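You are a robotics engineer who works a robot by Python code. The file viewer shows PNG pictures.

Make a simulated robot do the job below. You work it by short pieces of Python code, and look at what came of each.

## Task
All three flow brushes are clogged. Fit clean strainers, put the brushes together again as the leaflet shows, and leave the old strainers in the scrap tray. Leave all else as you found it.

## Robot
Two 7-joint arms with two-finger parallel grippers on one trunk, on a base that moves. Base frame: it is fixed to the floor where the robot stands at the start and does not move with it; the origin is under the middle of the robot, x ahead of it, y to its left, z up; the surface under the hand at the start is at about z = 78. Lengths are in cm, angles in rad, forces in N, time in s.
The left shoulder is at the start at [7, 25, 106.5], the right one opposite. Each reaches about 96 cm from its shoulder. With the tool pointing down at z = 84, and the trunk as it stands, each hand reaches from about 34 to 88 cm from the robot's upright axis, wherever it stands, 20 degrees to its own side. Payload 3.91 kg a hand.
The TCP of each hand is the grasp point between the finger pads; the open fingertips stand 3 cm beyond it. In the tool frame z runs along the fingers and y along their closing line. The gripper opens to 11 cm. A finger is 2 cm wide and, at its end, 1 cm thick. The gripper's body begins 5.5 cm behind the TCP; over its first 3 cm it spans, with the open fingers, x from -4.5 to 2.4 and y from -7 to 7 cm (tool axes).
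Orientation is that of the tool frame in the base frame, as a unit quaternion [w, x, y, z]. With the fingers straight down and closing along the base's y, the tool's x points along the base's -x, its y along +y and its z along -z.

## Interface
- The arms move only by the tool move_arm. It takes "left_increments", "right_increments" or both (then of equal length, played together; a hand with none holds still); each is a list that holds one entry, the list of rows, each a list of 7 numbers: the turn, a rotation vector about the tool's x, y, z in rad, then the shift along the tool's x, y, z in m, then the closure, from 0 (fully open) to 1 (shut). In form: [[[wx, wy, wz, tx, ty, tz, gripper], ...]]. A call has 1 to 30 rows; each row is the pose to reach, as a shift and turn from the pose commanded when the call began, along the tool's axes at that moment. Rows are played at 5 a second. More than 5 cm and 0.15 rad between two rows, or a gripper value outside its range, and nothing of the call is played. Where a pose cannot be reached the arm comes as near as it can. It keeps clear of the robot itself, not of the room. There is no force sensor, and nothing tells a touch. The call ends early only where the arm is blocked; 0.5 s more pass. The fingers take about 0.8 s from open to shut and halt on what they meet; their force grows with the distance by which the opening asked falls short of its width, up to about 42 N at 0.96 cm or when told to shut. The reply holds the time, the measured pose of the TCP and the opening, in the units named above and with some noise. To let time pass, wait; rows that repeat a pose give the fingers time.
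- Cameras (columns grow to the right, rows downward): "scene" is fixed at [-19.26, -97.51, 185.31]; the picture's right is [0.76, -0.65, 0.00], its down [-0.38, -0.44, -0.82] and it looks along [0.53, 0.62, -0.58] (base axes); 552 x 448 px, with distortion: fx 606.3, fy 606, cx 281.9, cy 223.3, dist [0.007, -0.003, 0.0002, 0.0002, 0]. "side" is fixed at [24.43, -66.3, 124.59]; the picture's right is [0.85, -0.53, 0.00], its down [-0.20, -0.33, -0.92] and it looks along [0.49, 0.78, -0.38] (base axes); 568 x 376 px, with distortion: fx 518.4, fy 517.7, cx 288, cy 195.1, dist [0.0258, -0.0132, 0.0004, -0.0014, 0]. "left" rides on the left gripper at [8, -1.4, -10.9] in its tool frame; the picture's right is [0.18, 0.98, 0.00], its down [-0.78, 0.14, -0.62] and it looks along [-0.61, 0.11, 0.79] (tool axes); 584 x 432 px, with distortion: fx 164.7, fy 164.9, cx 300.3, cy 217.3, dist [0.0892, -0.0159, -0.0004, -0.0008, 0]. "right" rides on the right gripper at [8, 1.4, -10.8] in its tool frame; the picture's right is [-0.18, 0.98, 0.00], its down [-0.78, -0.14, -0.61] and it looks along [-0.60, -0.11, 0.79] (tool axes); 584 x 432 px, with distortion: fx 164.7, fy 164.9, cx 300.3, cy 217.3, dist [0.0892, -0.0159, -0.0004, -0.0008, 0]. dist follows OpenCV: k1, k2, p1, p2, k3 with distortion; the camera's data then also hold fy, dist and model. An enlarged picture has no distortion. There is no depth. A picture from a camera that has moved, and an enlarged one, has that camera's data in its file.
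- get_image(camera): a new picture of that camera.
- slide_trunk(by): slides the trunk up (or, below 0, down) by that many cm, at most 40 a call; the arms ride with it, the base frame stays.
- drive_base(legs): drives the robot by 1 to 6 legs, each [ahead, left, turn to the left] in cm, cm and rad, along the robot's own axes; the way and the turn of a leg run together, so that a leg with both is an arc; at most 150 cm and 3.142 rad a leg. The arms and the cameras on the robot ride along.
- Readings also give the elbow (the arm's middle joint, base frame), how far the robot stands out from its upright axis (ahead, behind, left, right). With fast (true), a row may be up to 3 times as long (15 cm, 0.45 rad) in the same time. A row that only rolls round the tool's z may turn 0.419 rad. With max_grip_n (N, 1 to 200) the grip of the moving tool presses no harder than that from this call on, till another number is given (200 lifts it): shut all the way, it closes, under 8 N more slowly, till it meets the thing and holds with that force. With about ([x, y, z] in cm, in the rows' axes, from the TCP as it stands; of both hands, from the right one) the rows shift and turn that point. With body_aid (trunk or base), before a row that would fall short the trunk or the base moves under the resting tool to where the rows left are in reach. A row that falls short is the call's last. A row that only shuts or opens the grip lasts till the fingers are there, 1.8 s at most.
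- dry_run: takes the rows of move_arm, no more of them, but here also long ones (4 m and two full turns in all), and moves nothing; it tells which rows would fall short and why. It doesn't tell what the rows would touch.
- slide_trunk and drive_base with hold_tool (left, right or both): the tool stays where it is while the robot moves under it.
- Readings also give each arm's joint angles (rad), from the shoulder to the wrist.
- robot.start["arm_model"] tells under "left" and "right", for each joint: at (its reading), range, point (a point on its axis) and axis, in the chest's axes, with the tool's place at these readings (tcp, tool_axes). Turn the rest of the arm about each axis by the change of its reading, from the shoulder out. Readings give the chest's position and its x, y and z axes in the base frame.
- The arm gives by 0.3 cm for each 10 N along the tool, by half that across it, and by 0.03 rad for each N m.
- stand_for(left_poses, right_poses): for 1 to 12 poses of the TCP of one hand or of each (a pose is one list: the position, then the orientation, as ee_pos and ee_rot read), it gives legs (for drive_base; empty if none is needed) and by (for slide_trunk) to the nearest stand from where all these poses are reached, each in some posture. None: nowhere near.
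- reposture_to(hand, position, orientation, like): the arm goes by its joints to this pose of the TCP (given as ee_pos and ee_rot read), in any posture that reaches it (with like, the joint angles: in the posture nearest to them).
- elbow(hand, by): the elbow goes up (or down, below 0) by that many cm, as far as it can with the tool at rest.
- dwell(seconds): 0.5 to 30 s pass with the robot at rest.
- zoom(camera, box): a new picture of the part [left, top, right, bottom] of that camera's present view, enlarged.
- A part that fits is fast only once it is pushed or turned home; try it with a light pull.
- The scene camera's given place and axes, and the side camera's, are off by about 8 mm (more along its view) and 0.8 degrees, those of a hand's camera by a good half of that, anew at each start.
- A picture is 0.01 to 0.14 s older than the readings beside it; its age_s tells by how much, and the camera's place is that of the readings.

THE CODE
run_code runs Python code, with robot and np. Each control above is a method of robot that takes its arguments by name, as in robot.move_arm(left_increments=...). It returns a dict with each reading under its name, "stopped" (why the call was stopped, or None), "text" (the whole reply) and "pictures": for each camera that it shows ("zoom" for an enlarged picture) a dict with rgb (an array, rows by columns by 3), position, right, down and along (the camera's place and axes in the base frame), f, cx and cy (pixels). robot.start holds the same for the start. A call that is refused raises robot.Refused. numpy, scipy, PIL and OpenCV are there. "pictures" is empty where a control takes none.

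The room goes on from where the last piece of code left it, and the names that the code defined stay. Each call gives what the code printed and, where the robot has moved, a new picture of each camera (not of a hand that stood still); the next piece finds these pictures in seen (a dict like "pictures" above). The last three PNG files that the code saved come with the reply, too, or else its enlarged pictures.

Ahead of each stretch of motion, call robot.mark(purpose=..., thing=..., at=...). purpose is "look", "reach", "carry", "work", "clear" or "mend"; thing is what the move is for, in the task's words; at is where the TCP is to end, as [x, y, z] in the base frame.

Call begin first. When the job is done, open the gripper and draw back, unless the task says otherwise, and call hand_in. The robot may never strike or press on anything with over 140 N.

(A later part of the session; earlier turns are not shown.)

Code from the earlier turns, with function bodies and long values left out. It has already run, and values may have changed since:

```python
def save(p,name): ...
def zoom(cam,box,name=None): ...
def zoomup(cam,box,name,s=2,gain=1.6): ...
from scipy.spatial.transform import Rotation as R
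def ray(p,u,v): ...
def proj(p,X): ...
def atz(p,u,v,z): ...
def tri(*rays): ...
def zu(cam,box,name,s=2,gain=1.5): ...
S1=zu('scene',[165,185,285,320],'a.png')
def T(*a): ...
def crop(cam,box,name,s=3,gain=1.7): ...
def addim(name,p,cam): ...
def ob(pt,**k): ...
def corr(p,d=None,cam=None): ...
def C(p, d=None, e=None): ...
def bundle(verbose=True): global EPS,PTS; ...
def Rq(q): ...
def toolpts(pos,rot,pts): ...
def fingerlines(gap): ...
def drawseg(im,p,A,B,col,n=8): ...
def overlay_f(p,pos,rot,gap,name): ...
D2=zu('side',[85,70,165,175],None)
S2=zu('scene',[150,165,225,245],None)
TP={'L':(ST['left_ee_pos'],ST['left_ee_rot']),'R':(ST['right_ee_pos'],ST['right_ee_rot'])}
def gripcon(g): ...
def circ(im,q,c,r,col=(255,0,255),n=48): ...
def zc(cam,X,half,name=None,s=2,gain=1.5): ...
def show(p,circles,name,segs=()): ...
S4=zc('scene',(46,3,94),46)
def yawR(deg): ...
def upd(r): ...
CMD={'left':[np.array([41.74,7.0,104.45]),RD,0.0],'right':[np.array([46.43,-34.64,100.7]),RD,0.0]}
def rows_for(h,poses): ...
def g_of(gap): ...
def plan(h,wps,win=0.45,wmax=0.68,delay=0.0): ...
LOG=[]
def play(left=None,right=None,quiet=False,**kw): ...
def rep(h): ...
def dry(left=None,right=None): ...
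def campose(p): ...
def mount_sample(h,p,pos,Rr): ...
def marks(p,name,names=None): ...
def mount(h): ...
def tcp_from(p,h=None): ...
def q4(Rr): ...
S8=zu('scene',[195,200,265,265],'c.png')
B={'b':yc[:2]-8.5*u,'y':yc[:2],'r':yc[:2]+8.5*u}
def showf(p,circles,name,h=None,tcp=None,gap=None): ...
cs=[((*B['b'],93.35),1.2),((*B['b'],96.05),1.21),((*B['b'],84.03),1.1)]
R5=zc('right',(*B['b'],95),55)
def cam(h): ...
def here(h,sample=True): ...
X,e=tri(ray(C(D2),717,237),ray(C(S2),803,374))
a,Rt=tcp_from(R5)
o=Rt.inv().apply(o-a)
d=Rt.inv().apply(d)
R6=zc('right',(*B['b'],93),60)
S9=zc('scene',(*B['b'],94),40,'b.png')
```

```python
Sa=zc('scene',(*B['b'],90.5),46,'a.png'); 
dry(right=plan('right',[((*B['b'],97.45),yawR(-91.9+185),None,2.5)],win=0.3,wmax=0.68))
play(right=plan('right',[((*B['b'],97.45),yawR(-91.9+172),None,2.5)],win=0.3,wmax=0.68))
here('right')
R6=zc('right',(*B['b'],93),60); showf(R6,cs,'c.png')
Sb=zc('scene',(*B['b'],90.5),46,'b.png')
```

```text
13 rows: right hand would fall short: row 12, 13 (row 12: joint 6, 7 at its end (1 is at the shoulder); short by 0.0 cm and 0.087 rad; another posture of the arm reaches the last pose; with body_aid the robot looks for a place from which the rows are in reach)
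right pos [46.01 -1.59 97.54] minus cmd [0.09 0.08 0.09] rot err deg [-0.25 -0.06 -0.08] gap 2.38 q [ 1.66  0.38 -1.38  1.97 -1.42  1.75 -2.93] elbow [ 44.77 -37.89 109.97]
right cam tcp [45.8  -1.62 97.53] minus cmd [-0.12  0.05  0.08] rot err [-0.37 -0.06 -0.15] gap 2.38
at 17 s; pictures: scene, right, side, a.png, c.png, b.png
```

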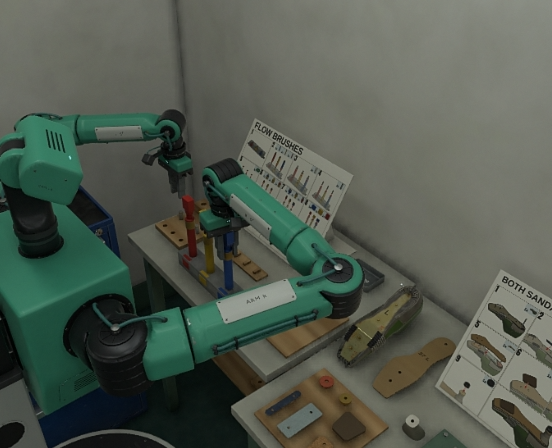

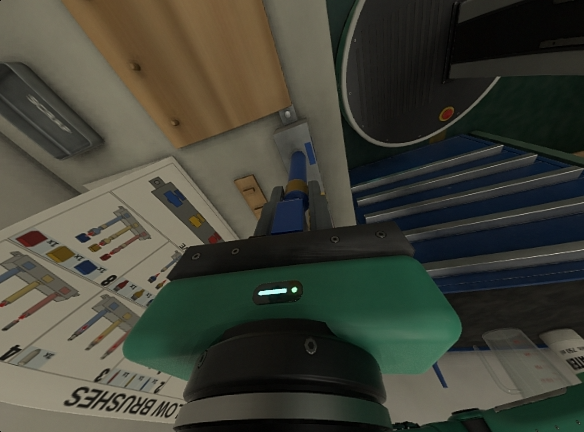

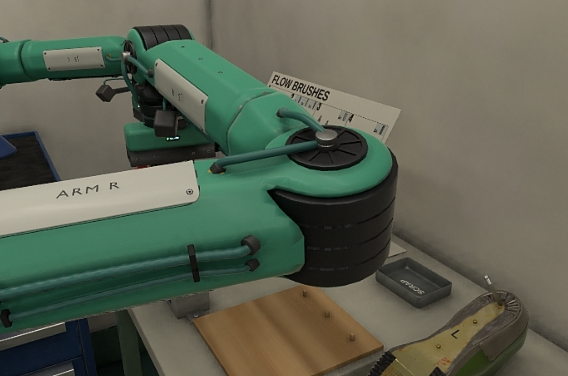

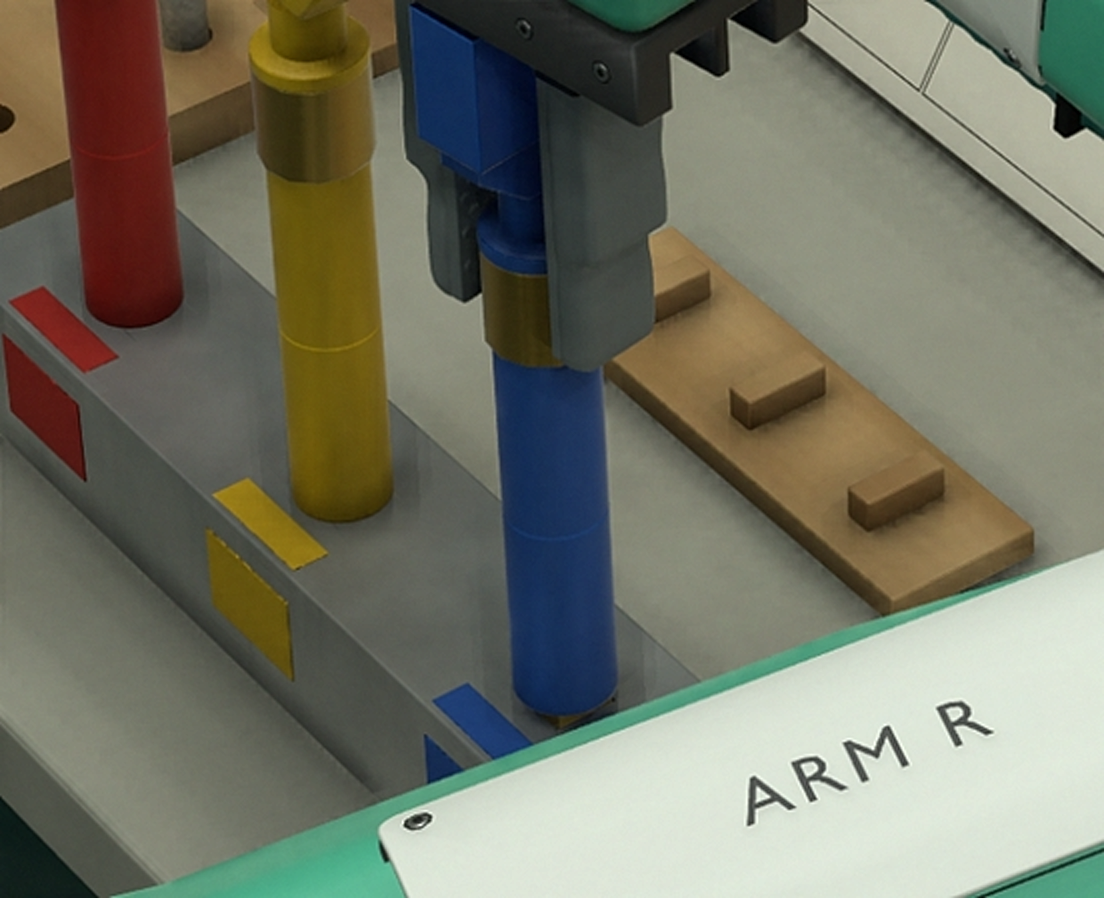

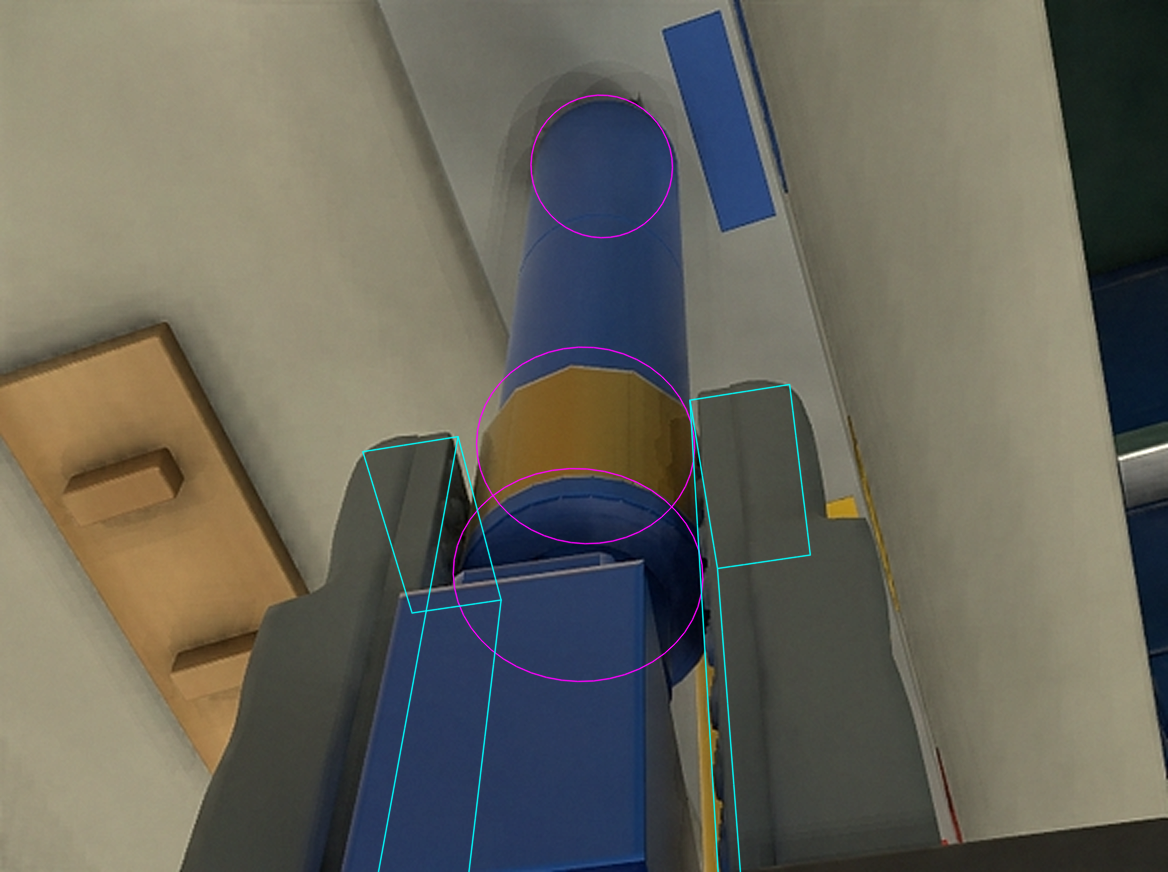

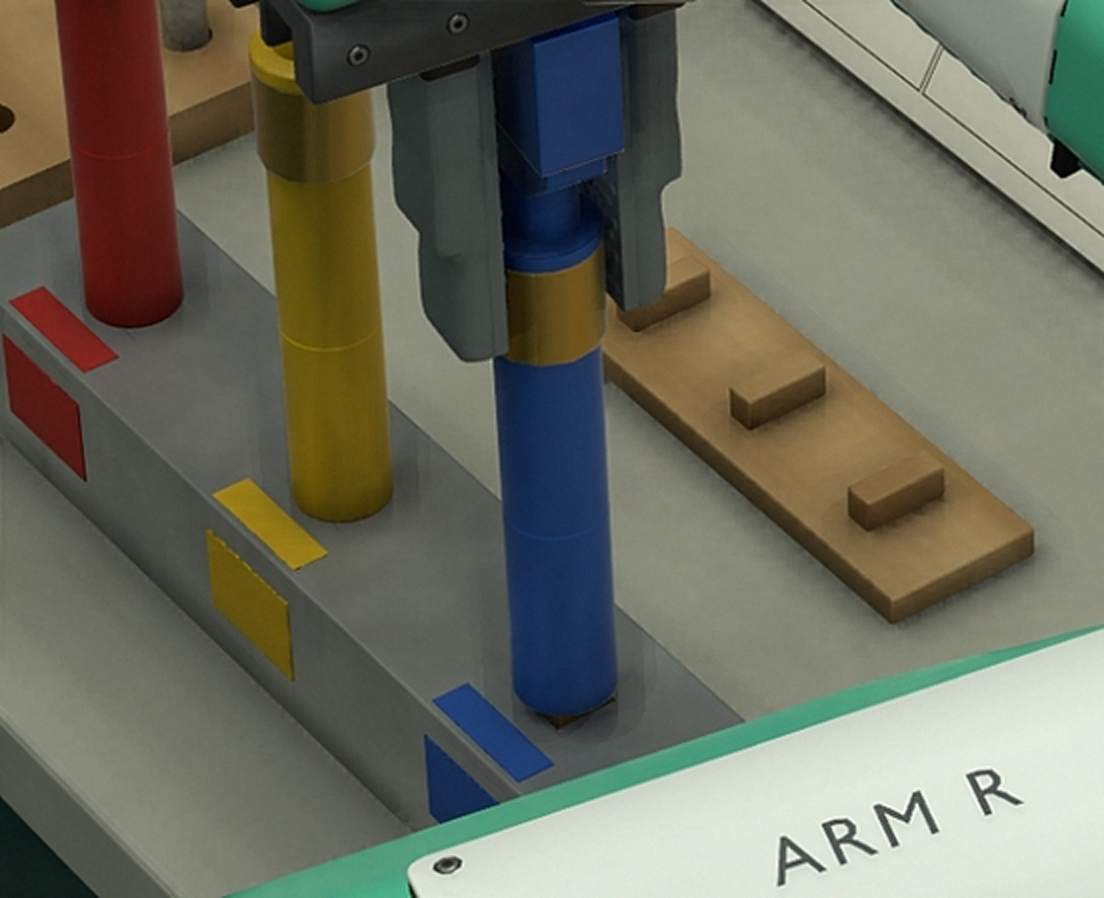

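```python
from scipy.ndimage import map_coordinates, gaussian_filter1d
def profile(p,c,r,z0,z1,angs):
    q=C(p); v=q['position'][:2]-c; a0=np.arctan2(v[1],v[0]); zs=np.arange(z0,z1,0.005); out=[]
    for a in np.radians(angs):
        P=np.stack([np.full_like(zs,c[0]+r*np.cos(a0+a)),np.full_like(zs,c[1]+r*np.sin(a0+a)),zs],1); uv=proj(q,P)
        out.append(np.stack([map_coordinates(p['rgb'][...,k].astype(float),[uv[:,1],uv[:,0]],order=1) for k in range(3)],1))
    return zs,np.mean(out,0)
def edgez(p,c,r,z0,z1,angs):
    zs,f=profile(p,c,r,z0,z1,angs); g=np.abs(gaussian_filter1d(f[:,0]-f[:,2],5,order=1)); return zs[np.argmax(g)]
def linez(p,c,r,z0,z1,angs):
    zs,f=profile(p,c,r,z0,z1,angs); s=f.sum(1); g=gaussian_filter1d(s,5)-gaussian_filter1d(s,30); return zs[np.argmax(g)]
A=np.arange(-18,2,2)
for n,p in(('0',S4),('0',S1),('100',S9),('100',Sa),('172',Sb)):
    e=edgez(p,B['b'],1.2,95.2,96.7,A); l=linez(p,B['b'],1.1,87.3,89.3,np.arange(-30,30,2)); print(n,round(e,3),round(l,3),round(e-l,3))
```

```text
0 95.625 88.785 6.84
0 95.66 88.795 6.865
100 96.135 89.23 6.905
100 96.125 89.215 6.91
172 96.17 89.225 6.945
at 17 s; pictures: none, as the robot has not moved
```

```python
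def ease(n,ramp=2):
    w=np.ones(n)
    for i in range(min(ramp,n//2)): w[i]=w[-1-i]=(i+1)/(ramp+1)
    return np.cumsum(w)/w.sum(), w.max()/w.sum()
def rollrows(h,deg,dz=0.,gap=None,step=0.40,dxy=(0,0)):
    """turn by deg about the vertical (anticlockwise from above is +)"""
    p0,R0,g0=CMD[h]; n=1
    while True:
        s,m=ease(n)
        if abs(np.radians(deg))*m<=step: break
        n+=1
    g=g0 if gap is None else g_of(gap)
    return [(p0+np.array([*dxy,dz])*k,R0*R.from_rotvec([0,0,-np.radians(deg)*k]),g) for k in s]
class ahead:
    """plan several legs in a row without moving"""
    def __init__(s,h): s.h=h; s.rows=[]
    def __enter__(s): s.keep=list(CMD[s.h]); return s
    def add(s,rows): s.rows+=rows; CMD[s.h]=list(rows[-1])
    def __exit__(s,*a): CMD[s.h]=s.keep
with ahead('right') as A_:
    A_.add(rollrows('right',-360,gap=5.6))
dry(right=A_.rows)
print(np.round(rows_for('right',A_.rows),3))
```

```text
18 rows: right hand would fall short: row 10, 11, 12, 13, 14, 15, 16, 17 (row 10: joint 6, 7 at its end (1 is at the shoulder); short by 0.1 cm and 2.653 rad; another posture of the arm reaches the last pose; with body_aid the robot looks for a place from which the rows are in reach)
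[[ 0.    0.    0.13  0.    0.    0.    0.49]
 [ 0.    0.    0.39  0.    0.    0.    0.49]
 [ 0.    0.    0.79  0.    0.    0.    0.49]
 [ 0.    0.    1.18  0.    0.    0.    0.49]
 [ 0.    0.    1.57  0.    0.    0.    0.49]
 [ 0.    0.    1.96  0.    0.    0.    0.49]
 [ 0.    0.    2.36  0.    0.    0.    0.49]
 [ 0.    0.    2.75  0.    0.    0.    0.49]
 [ 0.    0.    3.14  0.    0.    0.    0.49]
 [-0.   -0.   -2.75  0.    0.    0.    0.49]
 [-0.   -0.   -2.36  0.    0.    0.    0.49]
 [-0.   -0.   -1.96  0.    0.    0.    0.49]
 [-0.    0.   -1.57  0.    0.    0.    0.49]
 [-0.    0.   -1.18  0.    0.    0.    0.49]
 [-0.    0.   -0.79  0.    0.    0.    0.49]
 [-0.    0.   -0.39  0.    0.    0.    0.49]
 [-0.    0.   -0.13  0.    0.    0.    0.49]
 [-0.    0.   -0.    0.    0.    0.    0.49]]
at 17 s; pictures: scene, side
```

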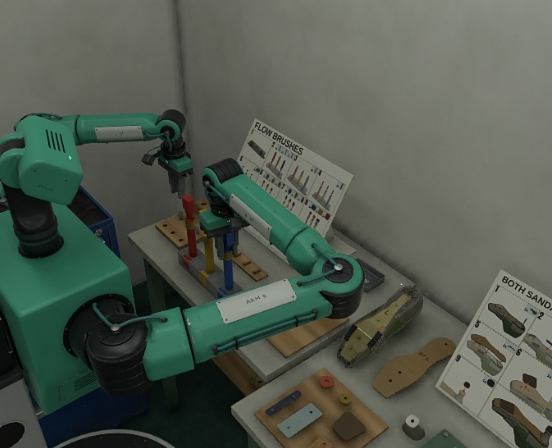

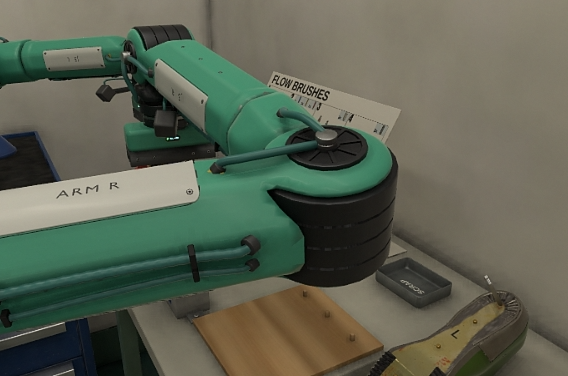

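```python
def rows_for(h,poses):
    p0,R0,_=CMD[h]; Ri=R0.inv(); out=[]; prev=np.zeros(3)
    for p,Rr,g in poses:
        v=(Ri*Rr).as_rotvec(); a=np.linalg.norm(v)
        ax=v/a if a>1e-6 else (prev/np.linalg.norm(prev) if np.linalg.norm(prev)>1e-6 else np.zeros(3))
        v=min([ax*(a+2*np.pi*k) for k in(-2,-1,0,1,2)],key=lambda w:np.linalg.norm(w-prev)); prev=v
        out.append([*map(float,v),*map(float,Ri.apply(p-p0)/100),float(np.clip(g,0,1))])
    return out
print(np.round(rows_for('right',A_.rows),3)[:,2])
dry(right=A_.rows)
print(LOG[-1])
```

```text
[0.13 0.39 0.79 1.18 1.57 1.96 2.36 2.75 3.14 3.53 3.93 4.32 4.71 5.11 5.5  5.89 6.15 6.28]
18 rows: every row is in reach
time_s: 16.6
left_ee_pos: [54.95, 35.03, 93.05]
left_ee_rot: [0.001, 0.001, 1.0, -0.001]
left_finger_gap: 2.74
left_joint angles: [1.681, 1.093, -1.553, 1.874, -1.491, 1.663, -2.358]
left_elbow: [27.12, 59.45, 109.02]
right_ee_pos: [46.01, -1.59, 97.54]
right_ee_rot: [-0.001, -0.643, 0.766, -0.002]
right_finger_gap: 2.38
right_joint angles: [1.655, 0.379, -1.381, 1.967, -1.417, 1.749, -2.93]
right_elbow: [44.77, -37.89, 109.97]
right joints allow a turn about the tool's z of: [6.283, 0.0]
trunk travel left (down, up): [-50.0, 44.0]
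robot x, y, heading: [0.04, 0.07, 0.0]
stands out: [60.4, 29.0, 67.1, 44.8]
chest position: [0.51, 0.11, 106.46]
chest axes: [[1.0, 0.0, -0.0039], [0.0, 1.0, -0.001], [0.0039, 0.001, 1.0]]
at 17 s; pictures: scene, side
```

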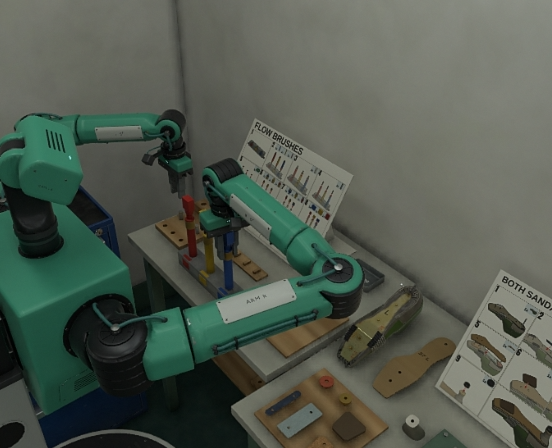

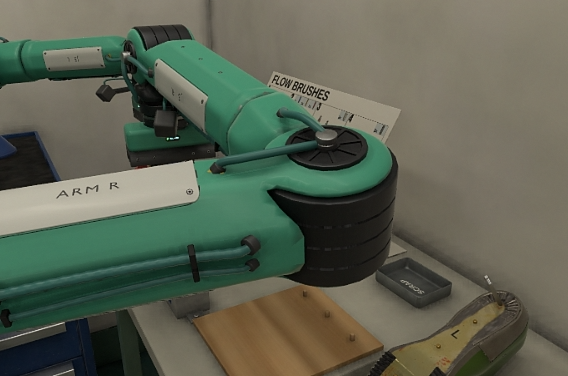

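```python
def hold(h,gap,n=1): return [(CMD[h][0].copy(),CMD[h][1],g_of(gap))]*n
def meas(k,name=None):
    p=zc('scene',(*B[k],90.5),46,name); l=linez(p,B[k],1.1,87.3,89.8,np.arange(-30,30,2))
    print(k,'barrel line z',round(l,3)); return p
robot.mark(purpose='work',thing='unscrew the blue collar',at=[45.92,-1.67,97.5])
play(right=plan('right',[((*B['b'],97.07),None,None,2.5)],win=0.2),quiet=True)
play(right=hold('right',5.7),quiet=True)
play(right=rollrows('right',-180,dz=0.1))
play(right=hold('right',0),quiet=True)
play(right=rollrows('right',90,dz=0.35))
here('right'); meas('b','a.png')
```

```text
right pos [45.89 -1.5  97.12] minus cmd [-0.03  0.17 -0.05] rot err deg [-0.16  0.01 -0.08] gap 5.71 q [ 1.83  0.4  -1.58  1.97 -1.32  1.56  0.17] elbow [ 43.51 -38.88 116.09]
right pos [45.79 -1.63 97.47] minus cmd [-0.13  0.04 -0.05] rot err deg [-0.22  0.13  0.14] gap 2.39 q [ 1.73  0.39 -1.47  1.97 -1.37  1.67 -1.38] elbow [ 44.48 -38.31 112.7 ]
right cam tcp [45.8  -1.7  97.57] minus cmd [-0.12 -0.03  0.05] rot err [-0.14  0.18  0.19] gap 2.39
b barrel line z 89.115
at 23 s; pictures: scene, right, side, a.png
```

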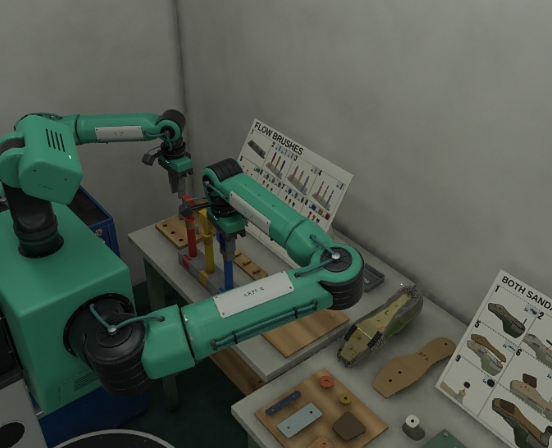

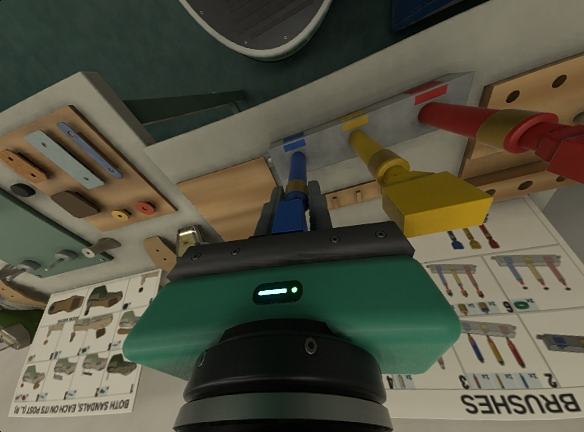

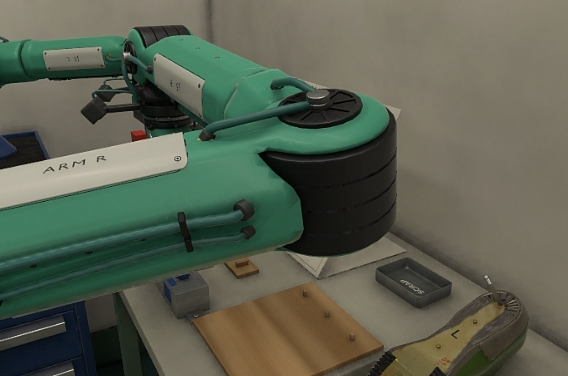

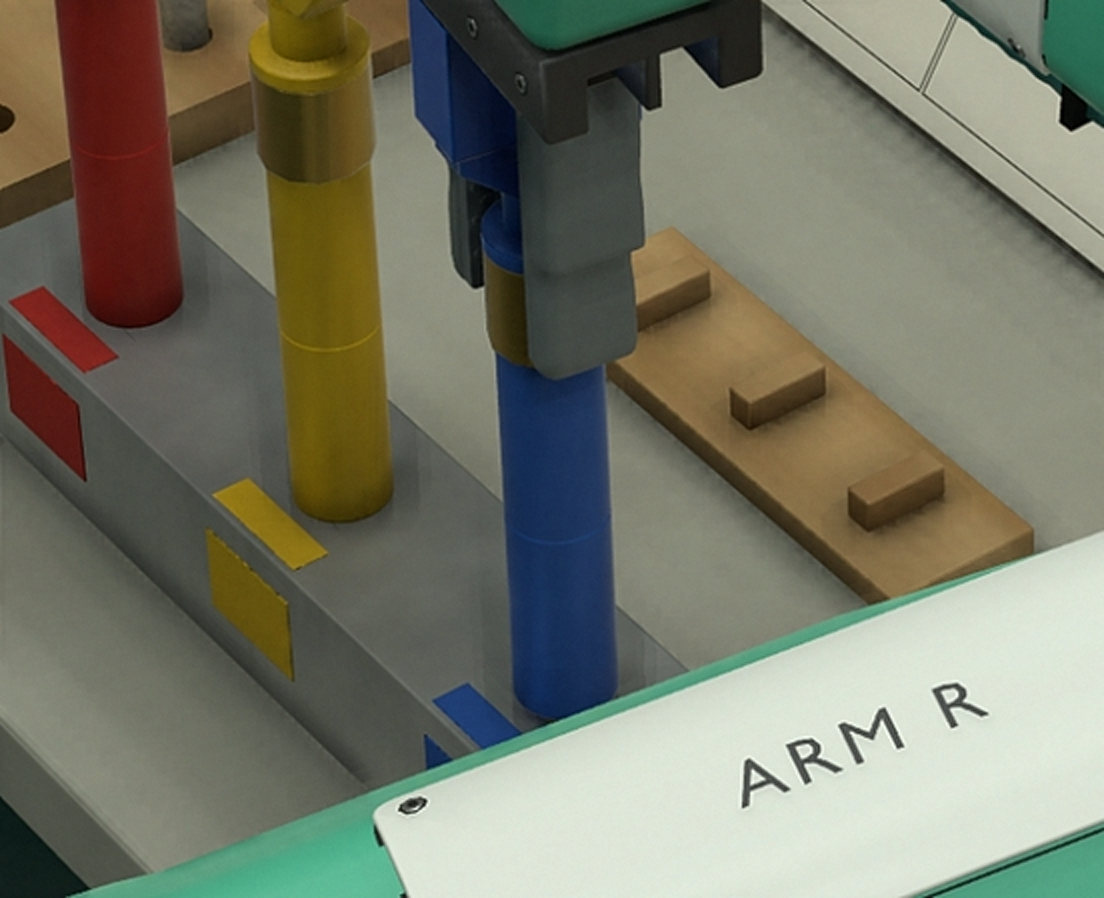

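```python
tot=262
def lz(k):
    p=zc('scene',(*B[k],90.5),46); return linez(p,B[k],1.1,88.3,89.8,np.arange(-30,30,2)),p
play(right=rollrows('right',90,dz=0.05),quiet=True); tot+=90
l,p=lz('b'); print(tot,l)
if l>88.95:
    play(right=plan('right',[((*B['b'],CMD['right'][0][2]-0.35),None,None,2.5)],win=0.2),quiet=True)
    play(right=hold('right',5.7),quiet=True)
    play(right=rollrows('right',-180,dz=0.05),quiet=True)
    play(right=hold('right',0),quiet=True)
    play(right=rollrows('right',90,dz=0.35),quiet=True); tot+=90
    l,p=lz('b'); print(tot,l)
    if l>88.95:
        play(right=rollrows('right',90,dz=0.05),quiet=True); tot+=90
        l,p=lz('b'); print(tot,l)
save(p,'a.png'); rep('right'); print(CMD['right'][0])
```

```text
352 89.16499999999921
442 89.00499999999936
532 89.00499999999936
right pos [45.76 -1.64 97.64] minus cmd [-0.16  0.03 -0.03] rot err deg [0.01 0.16 0.08] gap 2.4 q [ 1.64  0.38 -1.37  1.97 -1.42  1.76 -2.94] elbow [ 44.67 -38.3  110.04]
[45.92 -1.67 97.67]
at 32 s; pictures: scene, right, side, a.png
```

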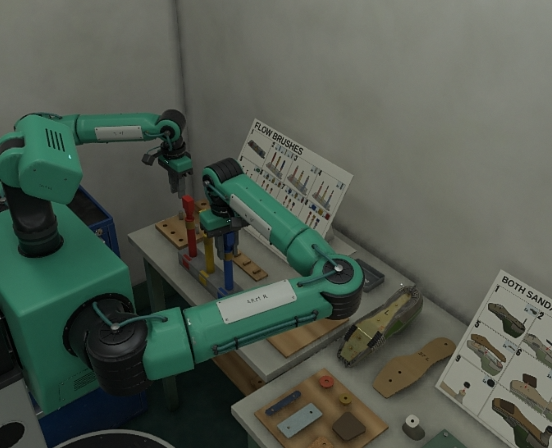

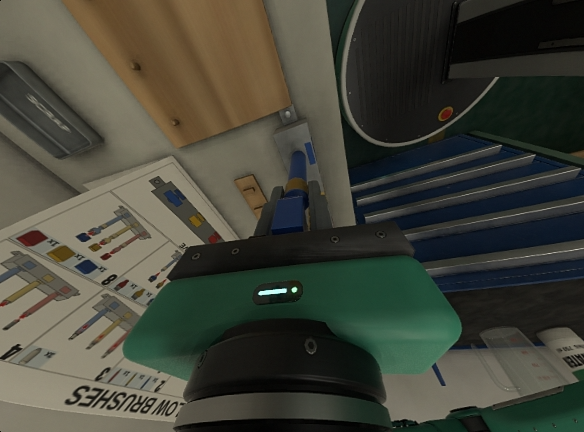

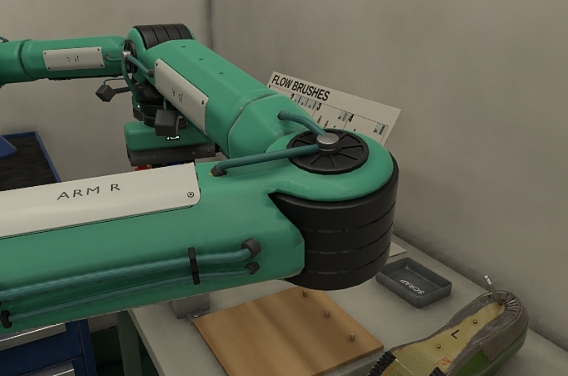

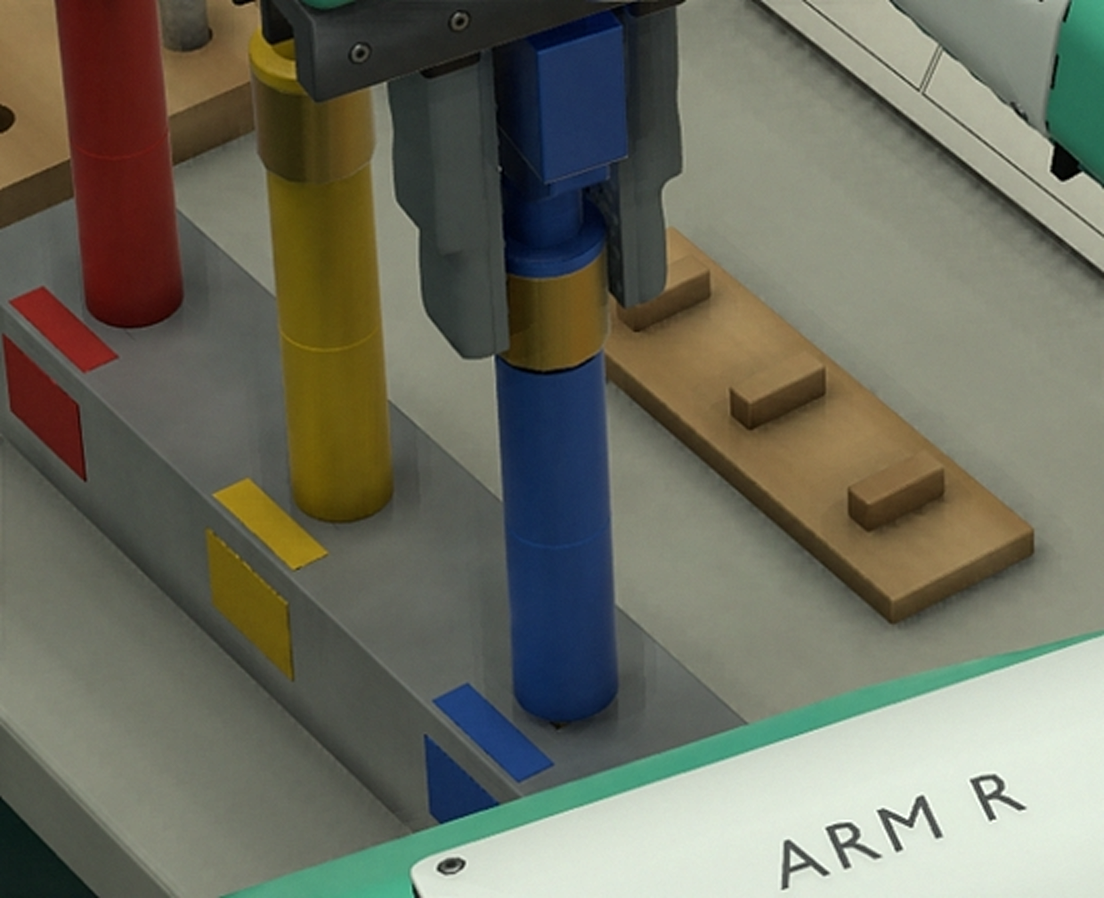

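```python
def rise(k,name=None):
    p=zc('scene',(*B[k],90.5),46,name)
    e=edgez(p,B[k],1.2,95.2,96.9,np.arange(-18,2,2)); l=linez(p,B[k],1.1,88.3,89.8,np.arange(-30,30,2))
    print(k,'edge',round(e,3),'line',round(l,3),'rise',round(e-l-6.85,3)); return e,l
rise('b'); rise('b')
R6=zc('right',(*B['b'],93),60); showf(R6,cs,'a.png')
p=zc('scene',(*B['b'],94),20,'b.png')
```

```text
b edge 96.045 line 89.005 rise 0.19
b edge 96.045 line 89.005 rise 0.19
at 32 s; pictures: a.png, b.png
```

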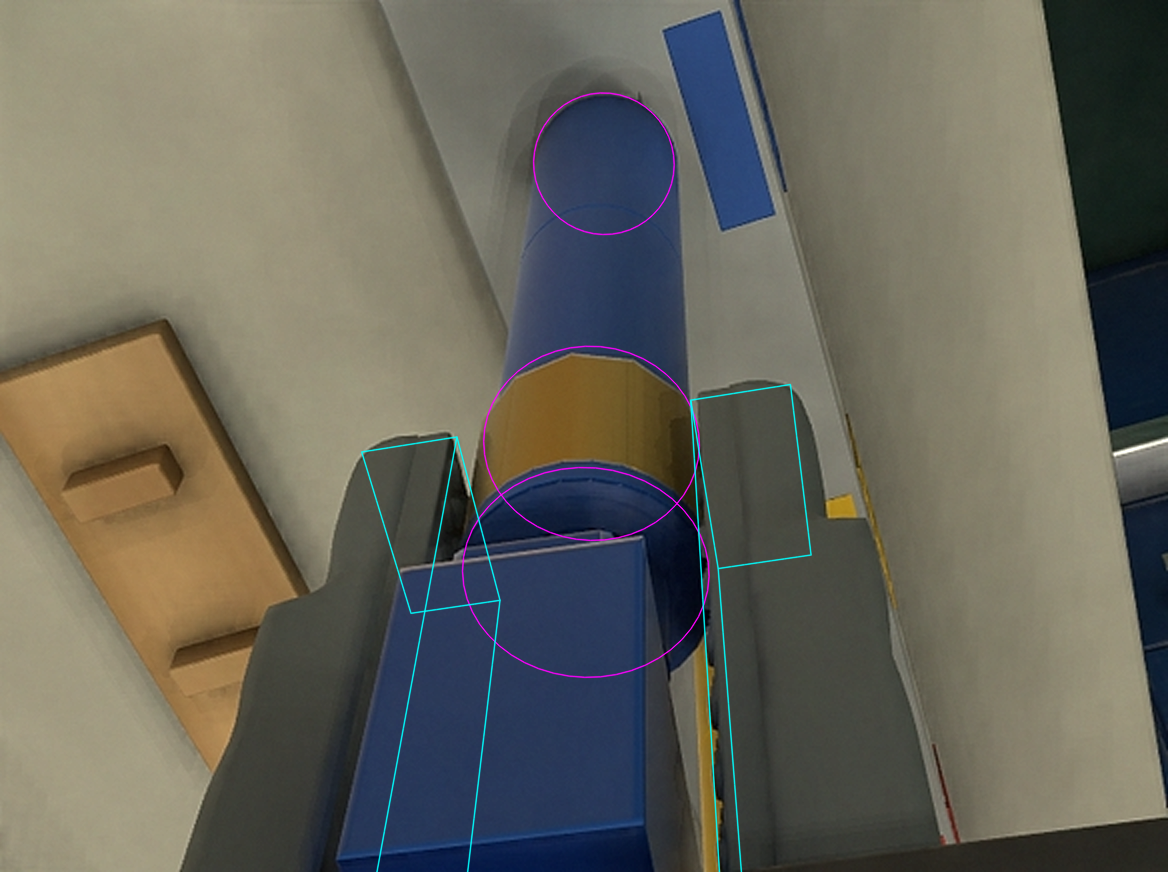

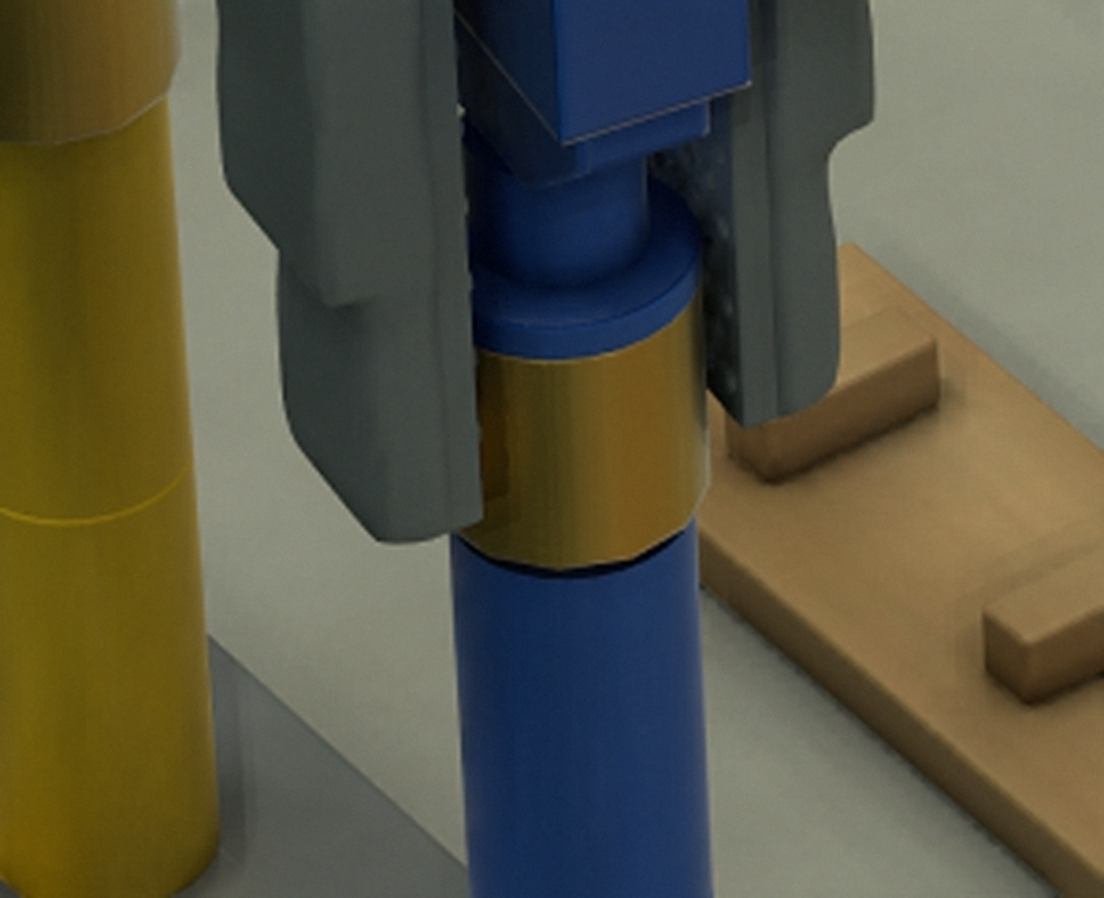

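```python
play(right=plan('right',[((*B['b'],98.15),None,None,2.5)],win=0.2))
rise('b','a.png')
```

```text
right pos [45.86 -1.44 98.29] minus cmd [-0.06  0.23  0.14] rot err deg [-0.18 -0.15 -0.08] gap 2.4 q [ 1.65  0.38 -1.36  1.97 -1.42  1.76 -2.93] elbow [ 44.79 -38.19 109.95]
b edge 96.57 line 89.515 rise 0.205
at 33 s; pictures: scene, right, side, a.png
```

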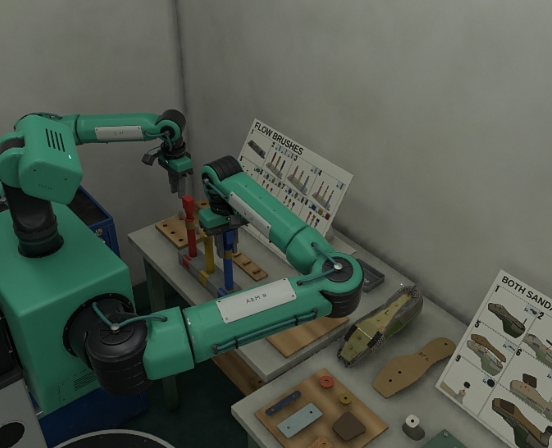

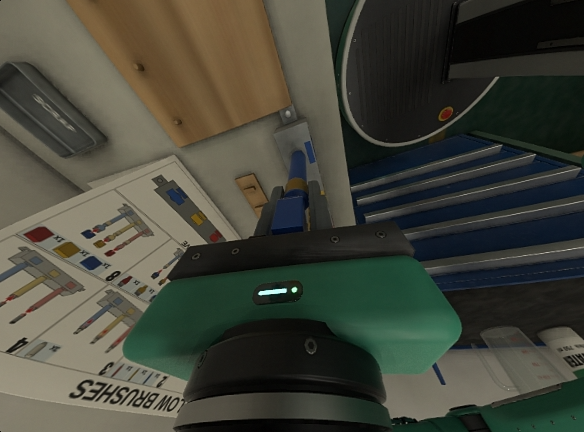

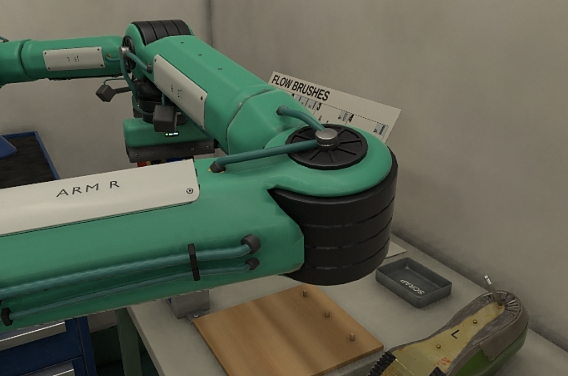

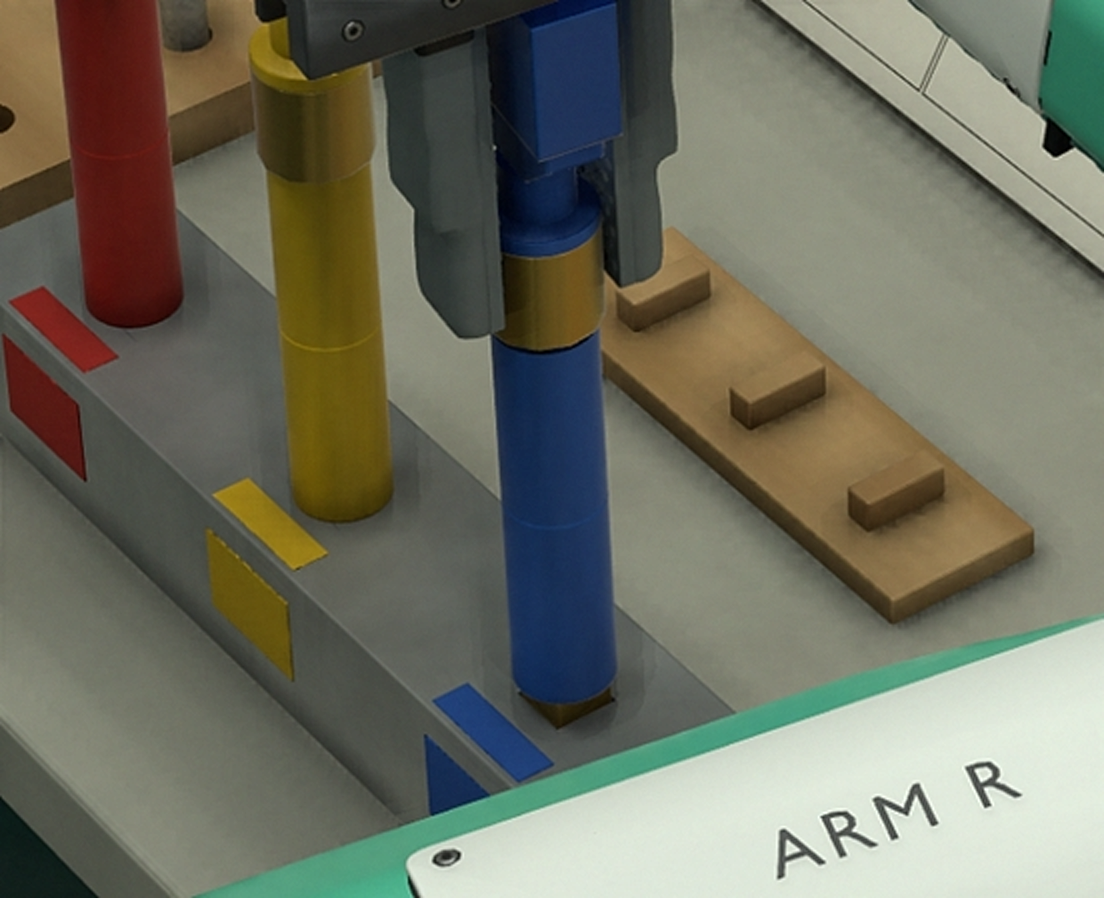

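```python
def stroke_back(k,zseat,zgrip,gap):
    play(right=plan('right',[((*B[k],zseat),None,None,2.5)],win=0.2),quiet=True)
    play(right=hold('right',gap),quiet=True)
    play(right=rollrows('right',-180,dz=zgrip-zseat),quiet=True)
    play(right=hold('right',0),quiet=True)
stroke_back('b',97.42,97.3,5.7)
for d,dz in((30,0.4),(80,0.03),(70,0.03)):
    play(right=rollrows('right',d,dz=dz),quiet=True); tot+=d
    l,p=lz('b'); print(tot,round(l,3))
    if l<88.93: break
rise('b','a.png'); rep('right'); print(CMD['right'][0])
```

```text
562 89.045
642 89.175
712 89.18
b edge 96.355 line 89.185 rise 0.32
right pos [45.8  -1.41 97.83] minus cmd [-0.12  0.26  0.07] rot err deg [-0.51 -0.28  0.08] gap 2.4 q [ 1.65  0.38 -1.37  1.97 -1.42  1.76 -2.93] elbow [ 44.97 -37.66 110.07]
[45.92 -1.67 97.76]
at 42 s; pictures: scene, right, side, a.png
```

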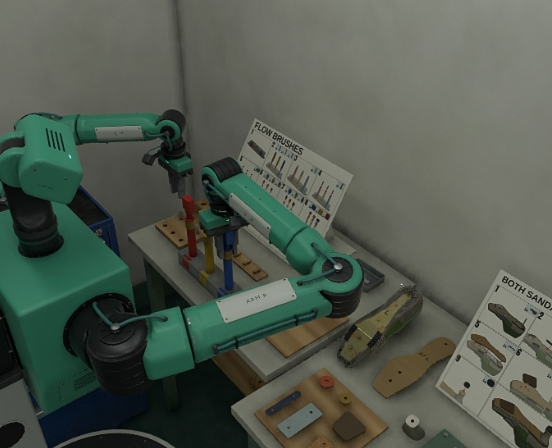

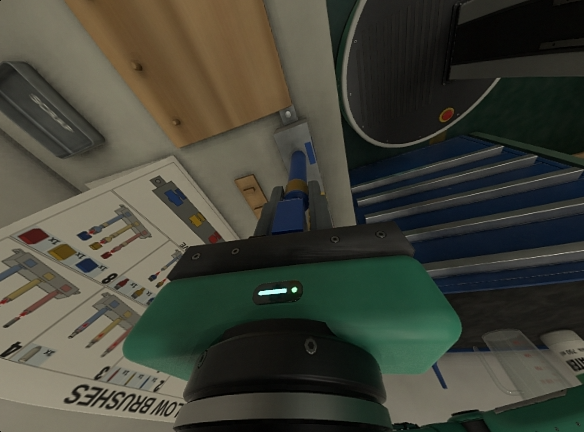

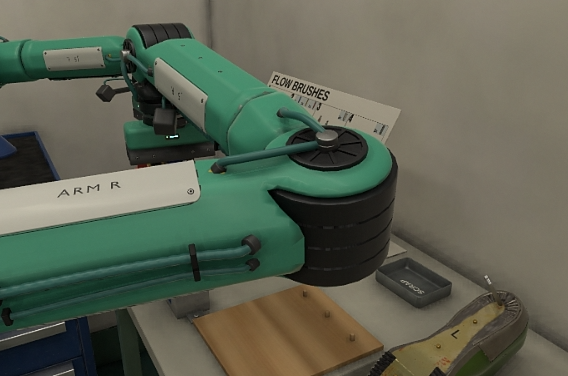

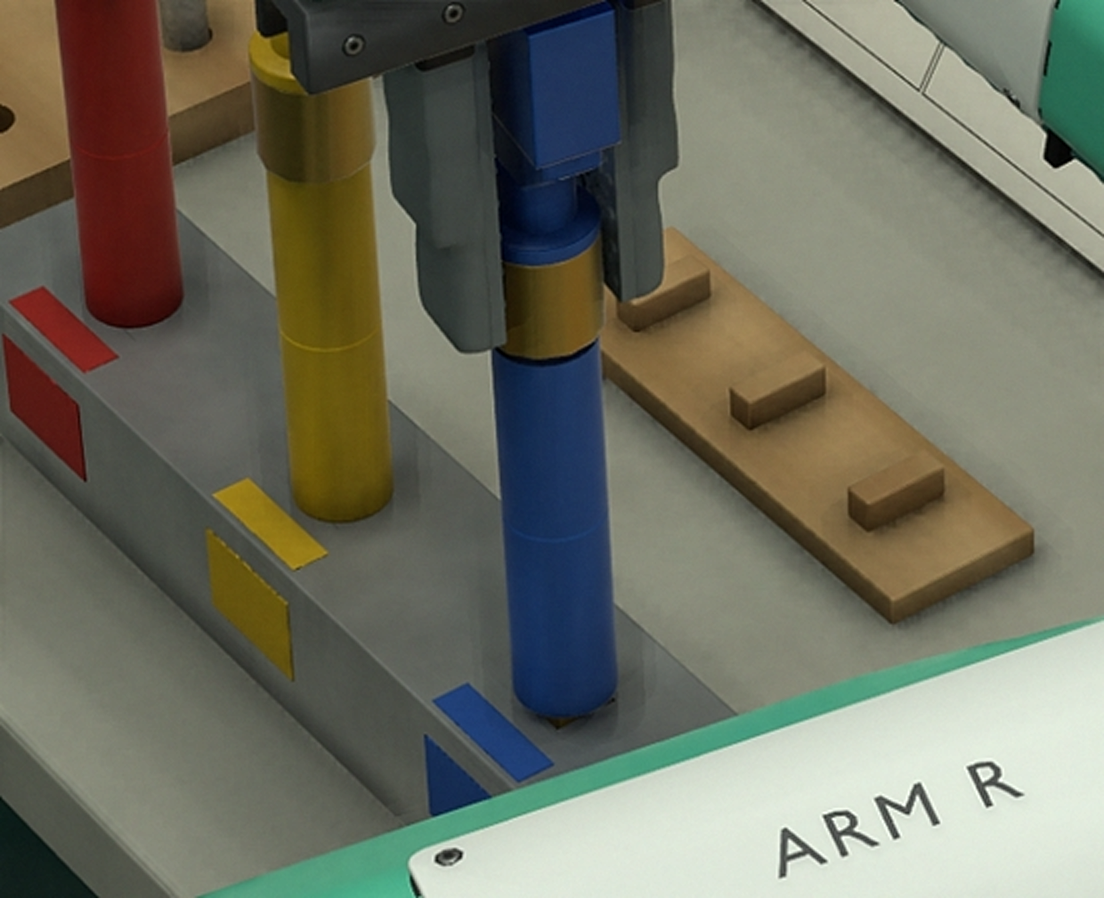

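```python
def cycle(k,zseat,zgrip,gap,deg,dz):
    with ahead('right') as a:
        if abs(CMD['right'][0][2]-zseat)>0.03:
            a.add([(np.r_[B[k],zseat],CMD['right'][1],CMD['right'][2])]*2)
        a.add(hold('right',gap))
        a.add(rollrows('right',-180,dz=zgrip-zseat))
        a.add(hold('right',0))
        a.add(rollrows('right',deg,dz=dz))
    return play(right=a.rows,quiet=True)
cycle('b',97.4,97.38,5.7,40,0.42); tot+=40
l,p=lz('b'); print(tot,round(l,3))
if l>88.93:
    for d,dz in((70,0.03),(70,0.03)):
        play(right=rollrows('right',d,dz=dz),quiet=True); tot+=d
        l,p=lz('b'); print(tot,round(l,3))
        if l<88.93: break
rise('b','a.png'); rep('right'); print(CMD['right'][0])
```

```text
Traceback (most recent call last):
  File "code40", line 11, in <module>
    cycle('b',97.4,97.38,5.7,40,0.42); tot+=40
    ~~~~~^^^^^^^^^^^^^^^^^^^^^^^^^^^^
  File "code40", line 10, in cycle
    return play(right=a.rows,quiet=True)
  File "code20", line 25, in play
    r=robot.move_arm(**a,**kw); upd(r); LOG.append(r['text'])
Refused: row 15 steps farther than a row can; nothing moved
at 42 s; pictures: scene, side
```

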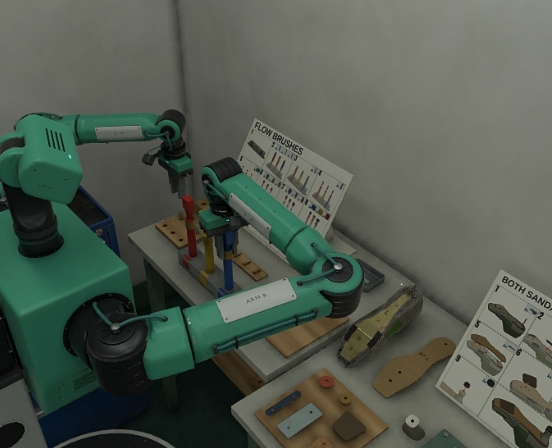

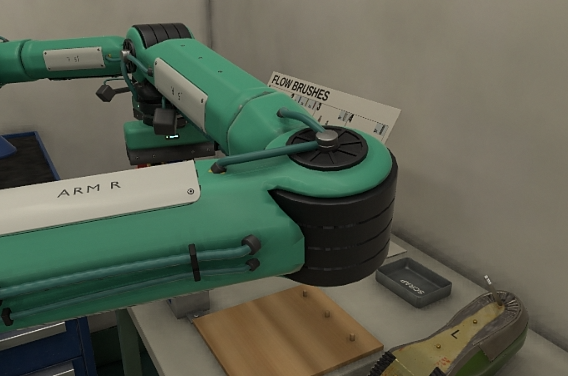

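```python
def rollrows(h,deg,dz=0.,gap=None,step=0.40,dxy=(0,0)):
    p0,R0,g0=CMD[h]; n=1
    while True:
        s,m=ease(n)
        if abs(np.radians(deg))*m<=step and np.linalg.norm([*dxy,dz])*m<=0.17: break
        n+=1
    g=g0 if gap is None else g_of(gap)
    return [(p0+np.array([*dxy,dz])*k,R0*R.from_rotvec([0,0,-np.radians(deg)*k]),g) for k in s]
print(CMD['right'][0],tot)
cycle('b',97.4,97.38,5.7,40,0.42); tot+=40
l,p=lz('b'); print(tot,round(l,3))
if l>88.93:
    for d,dz in((70,0.03),(70,0.03)):
        play(right=rollrows('right',d,dz=dz),quiet=True); tot+=d
        l,p=lz('b'); print(tot,round(l,3))
        if l<88.93: break
rise('b','a.png'); rep('right'); print(CMD['right'][0])
```

```text
[45.92 -1.67 97.76] 712
752 89.135
822 89.225
892 89.2
b edge 96.475 line 89.2 rise 0.425
right pos [45.68 -1.61 97.84] minus cmd [-0.24  0.06 -0.02] rot err deg [-0.41 -0.05  0.24] gap 2.4 q [ 1.65  0.38 -1.36  1.97 -1.42  1.77 -2.93] elbow [ 44.85 -37.71 109.79]
[45.92 -1.67 97.86]
at 50 s; pictures: scene, side, a.png
```

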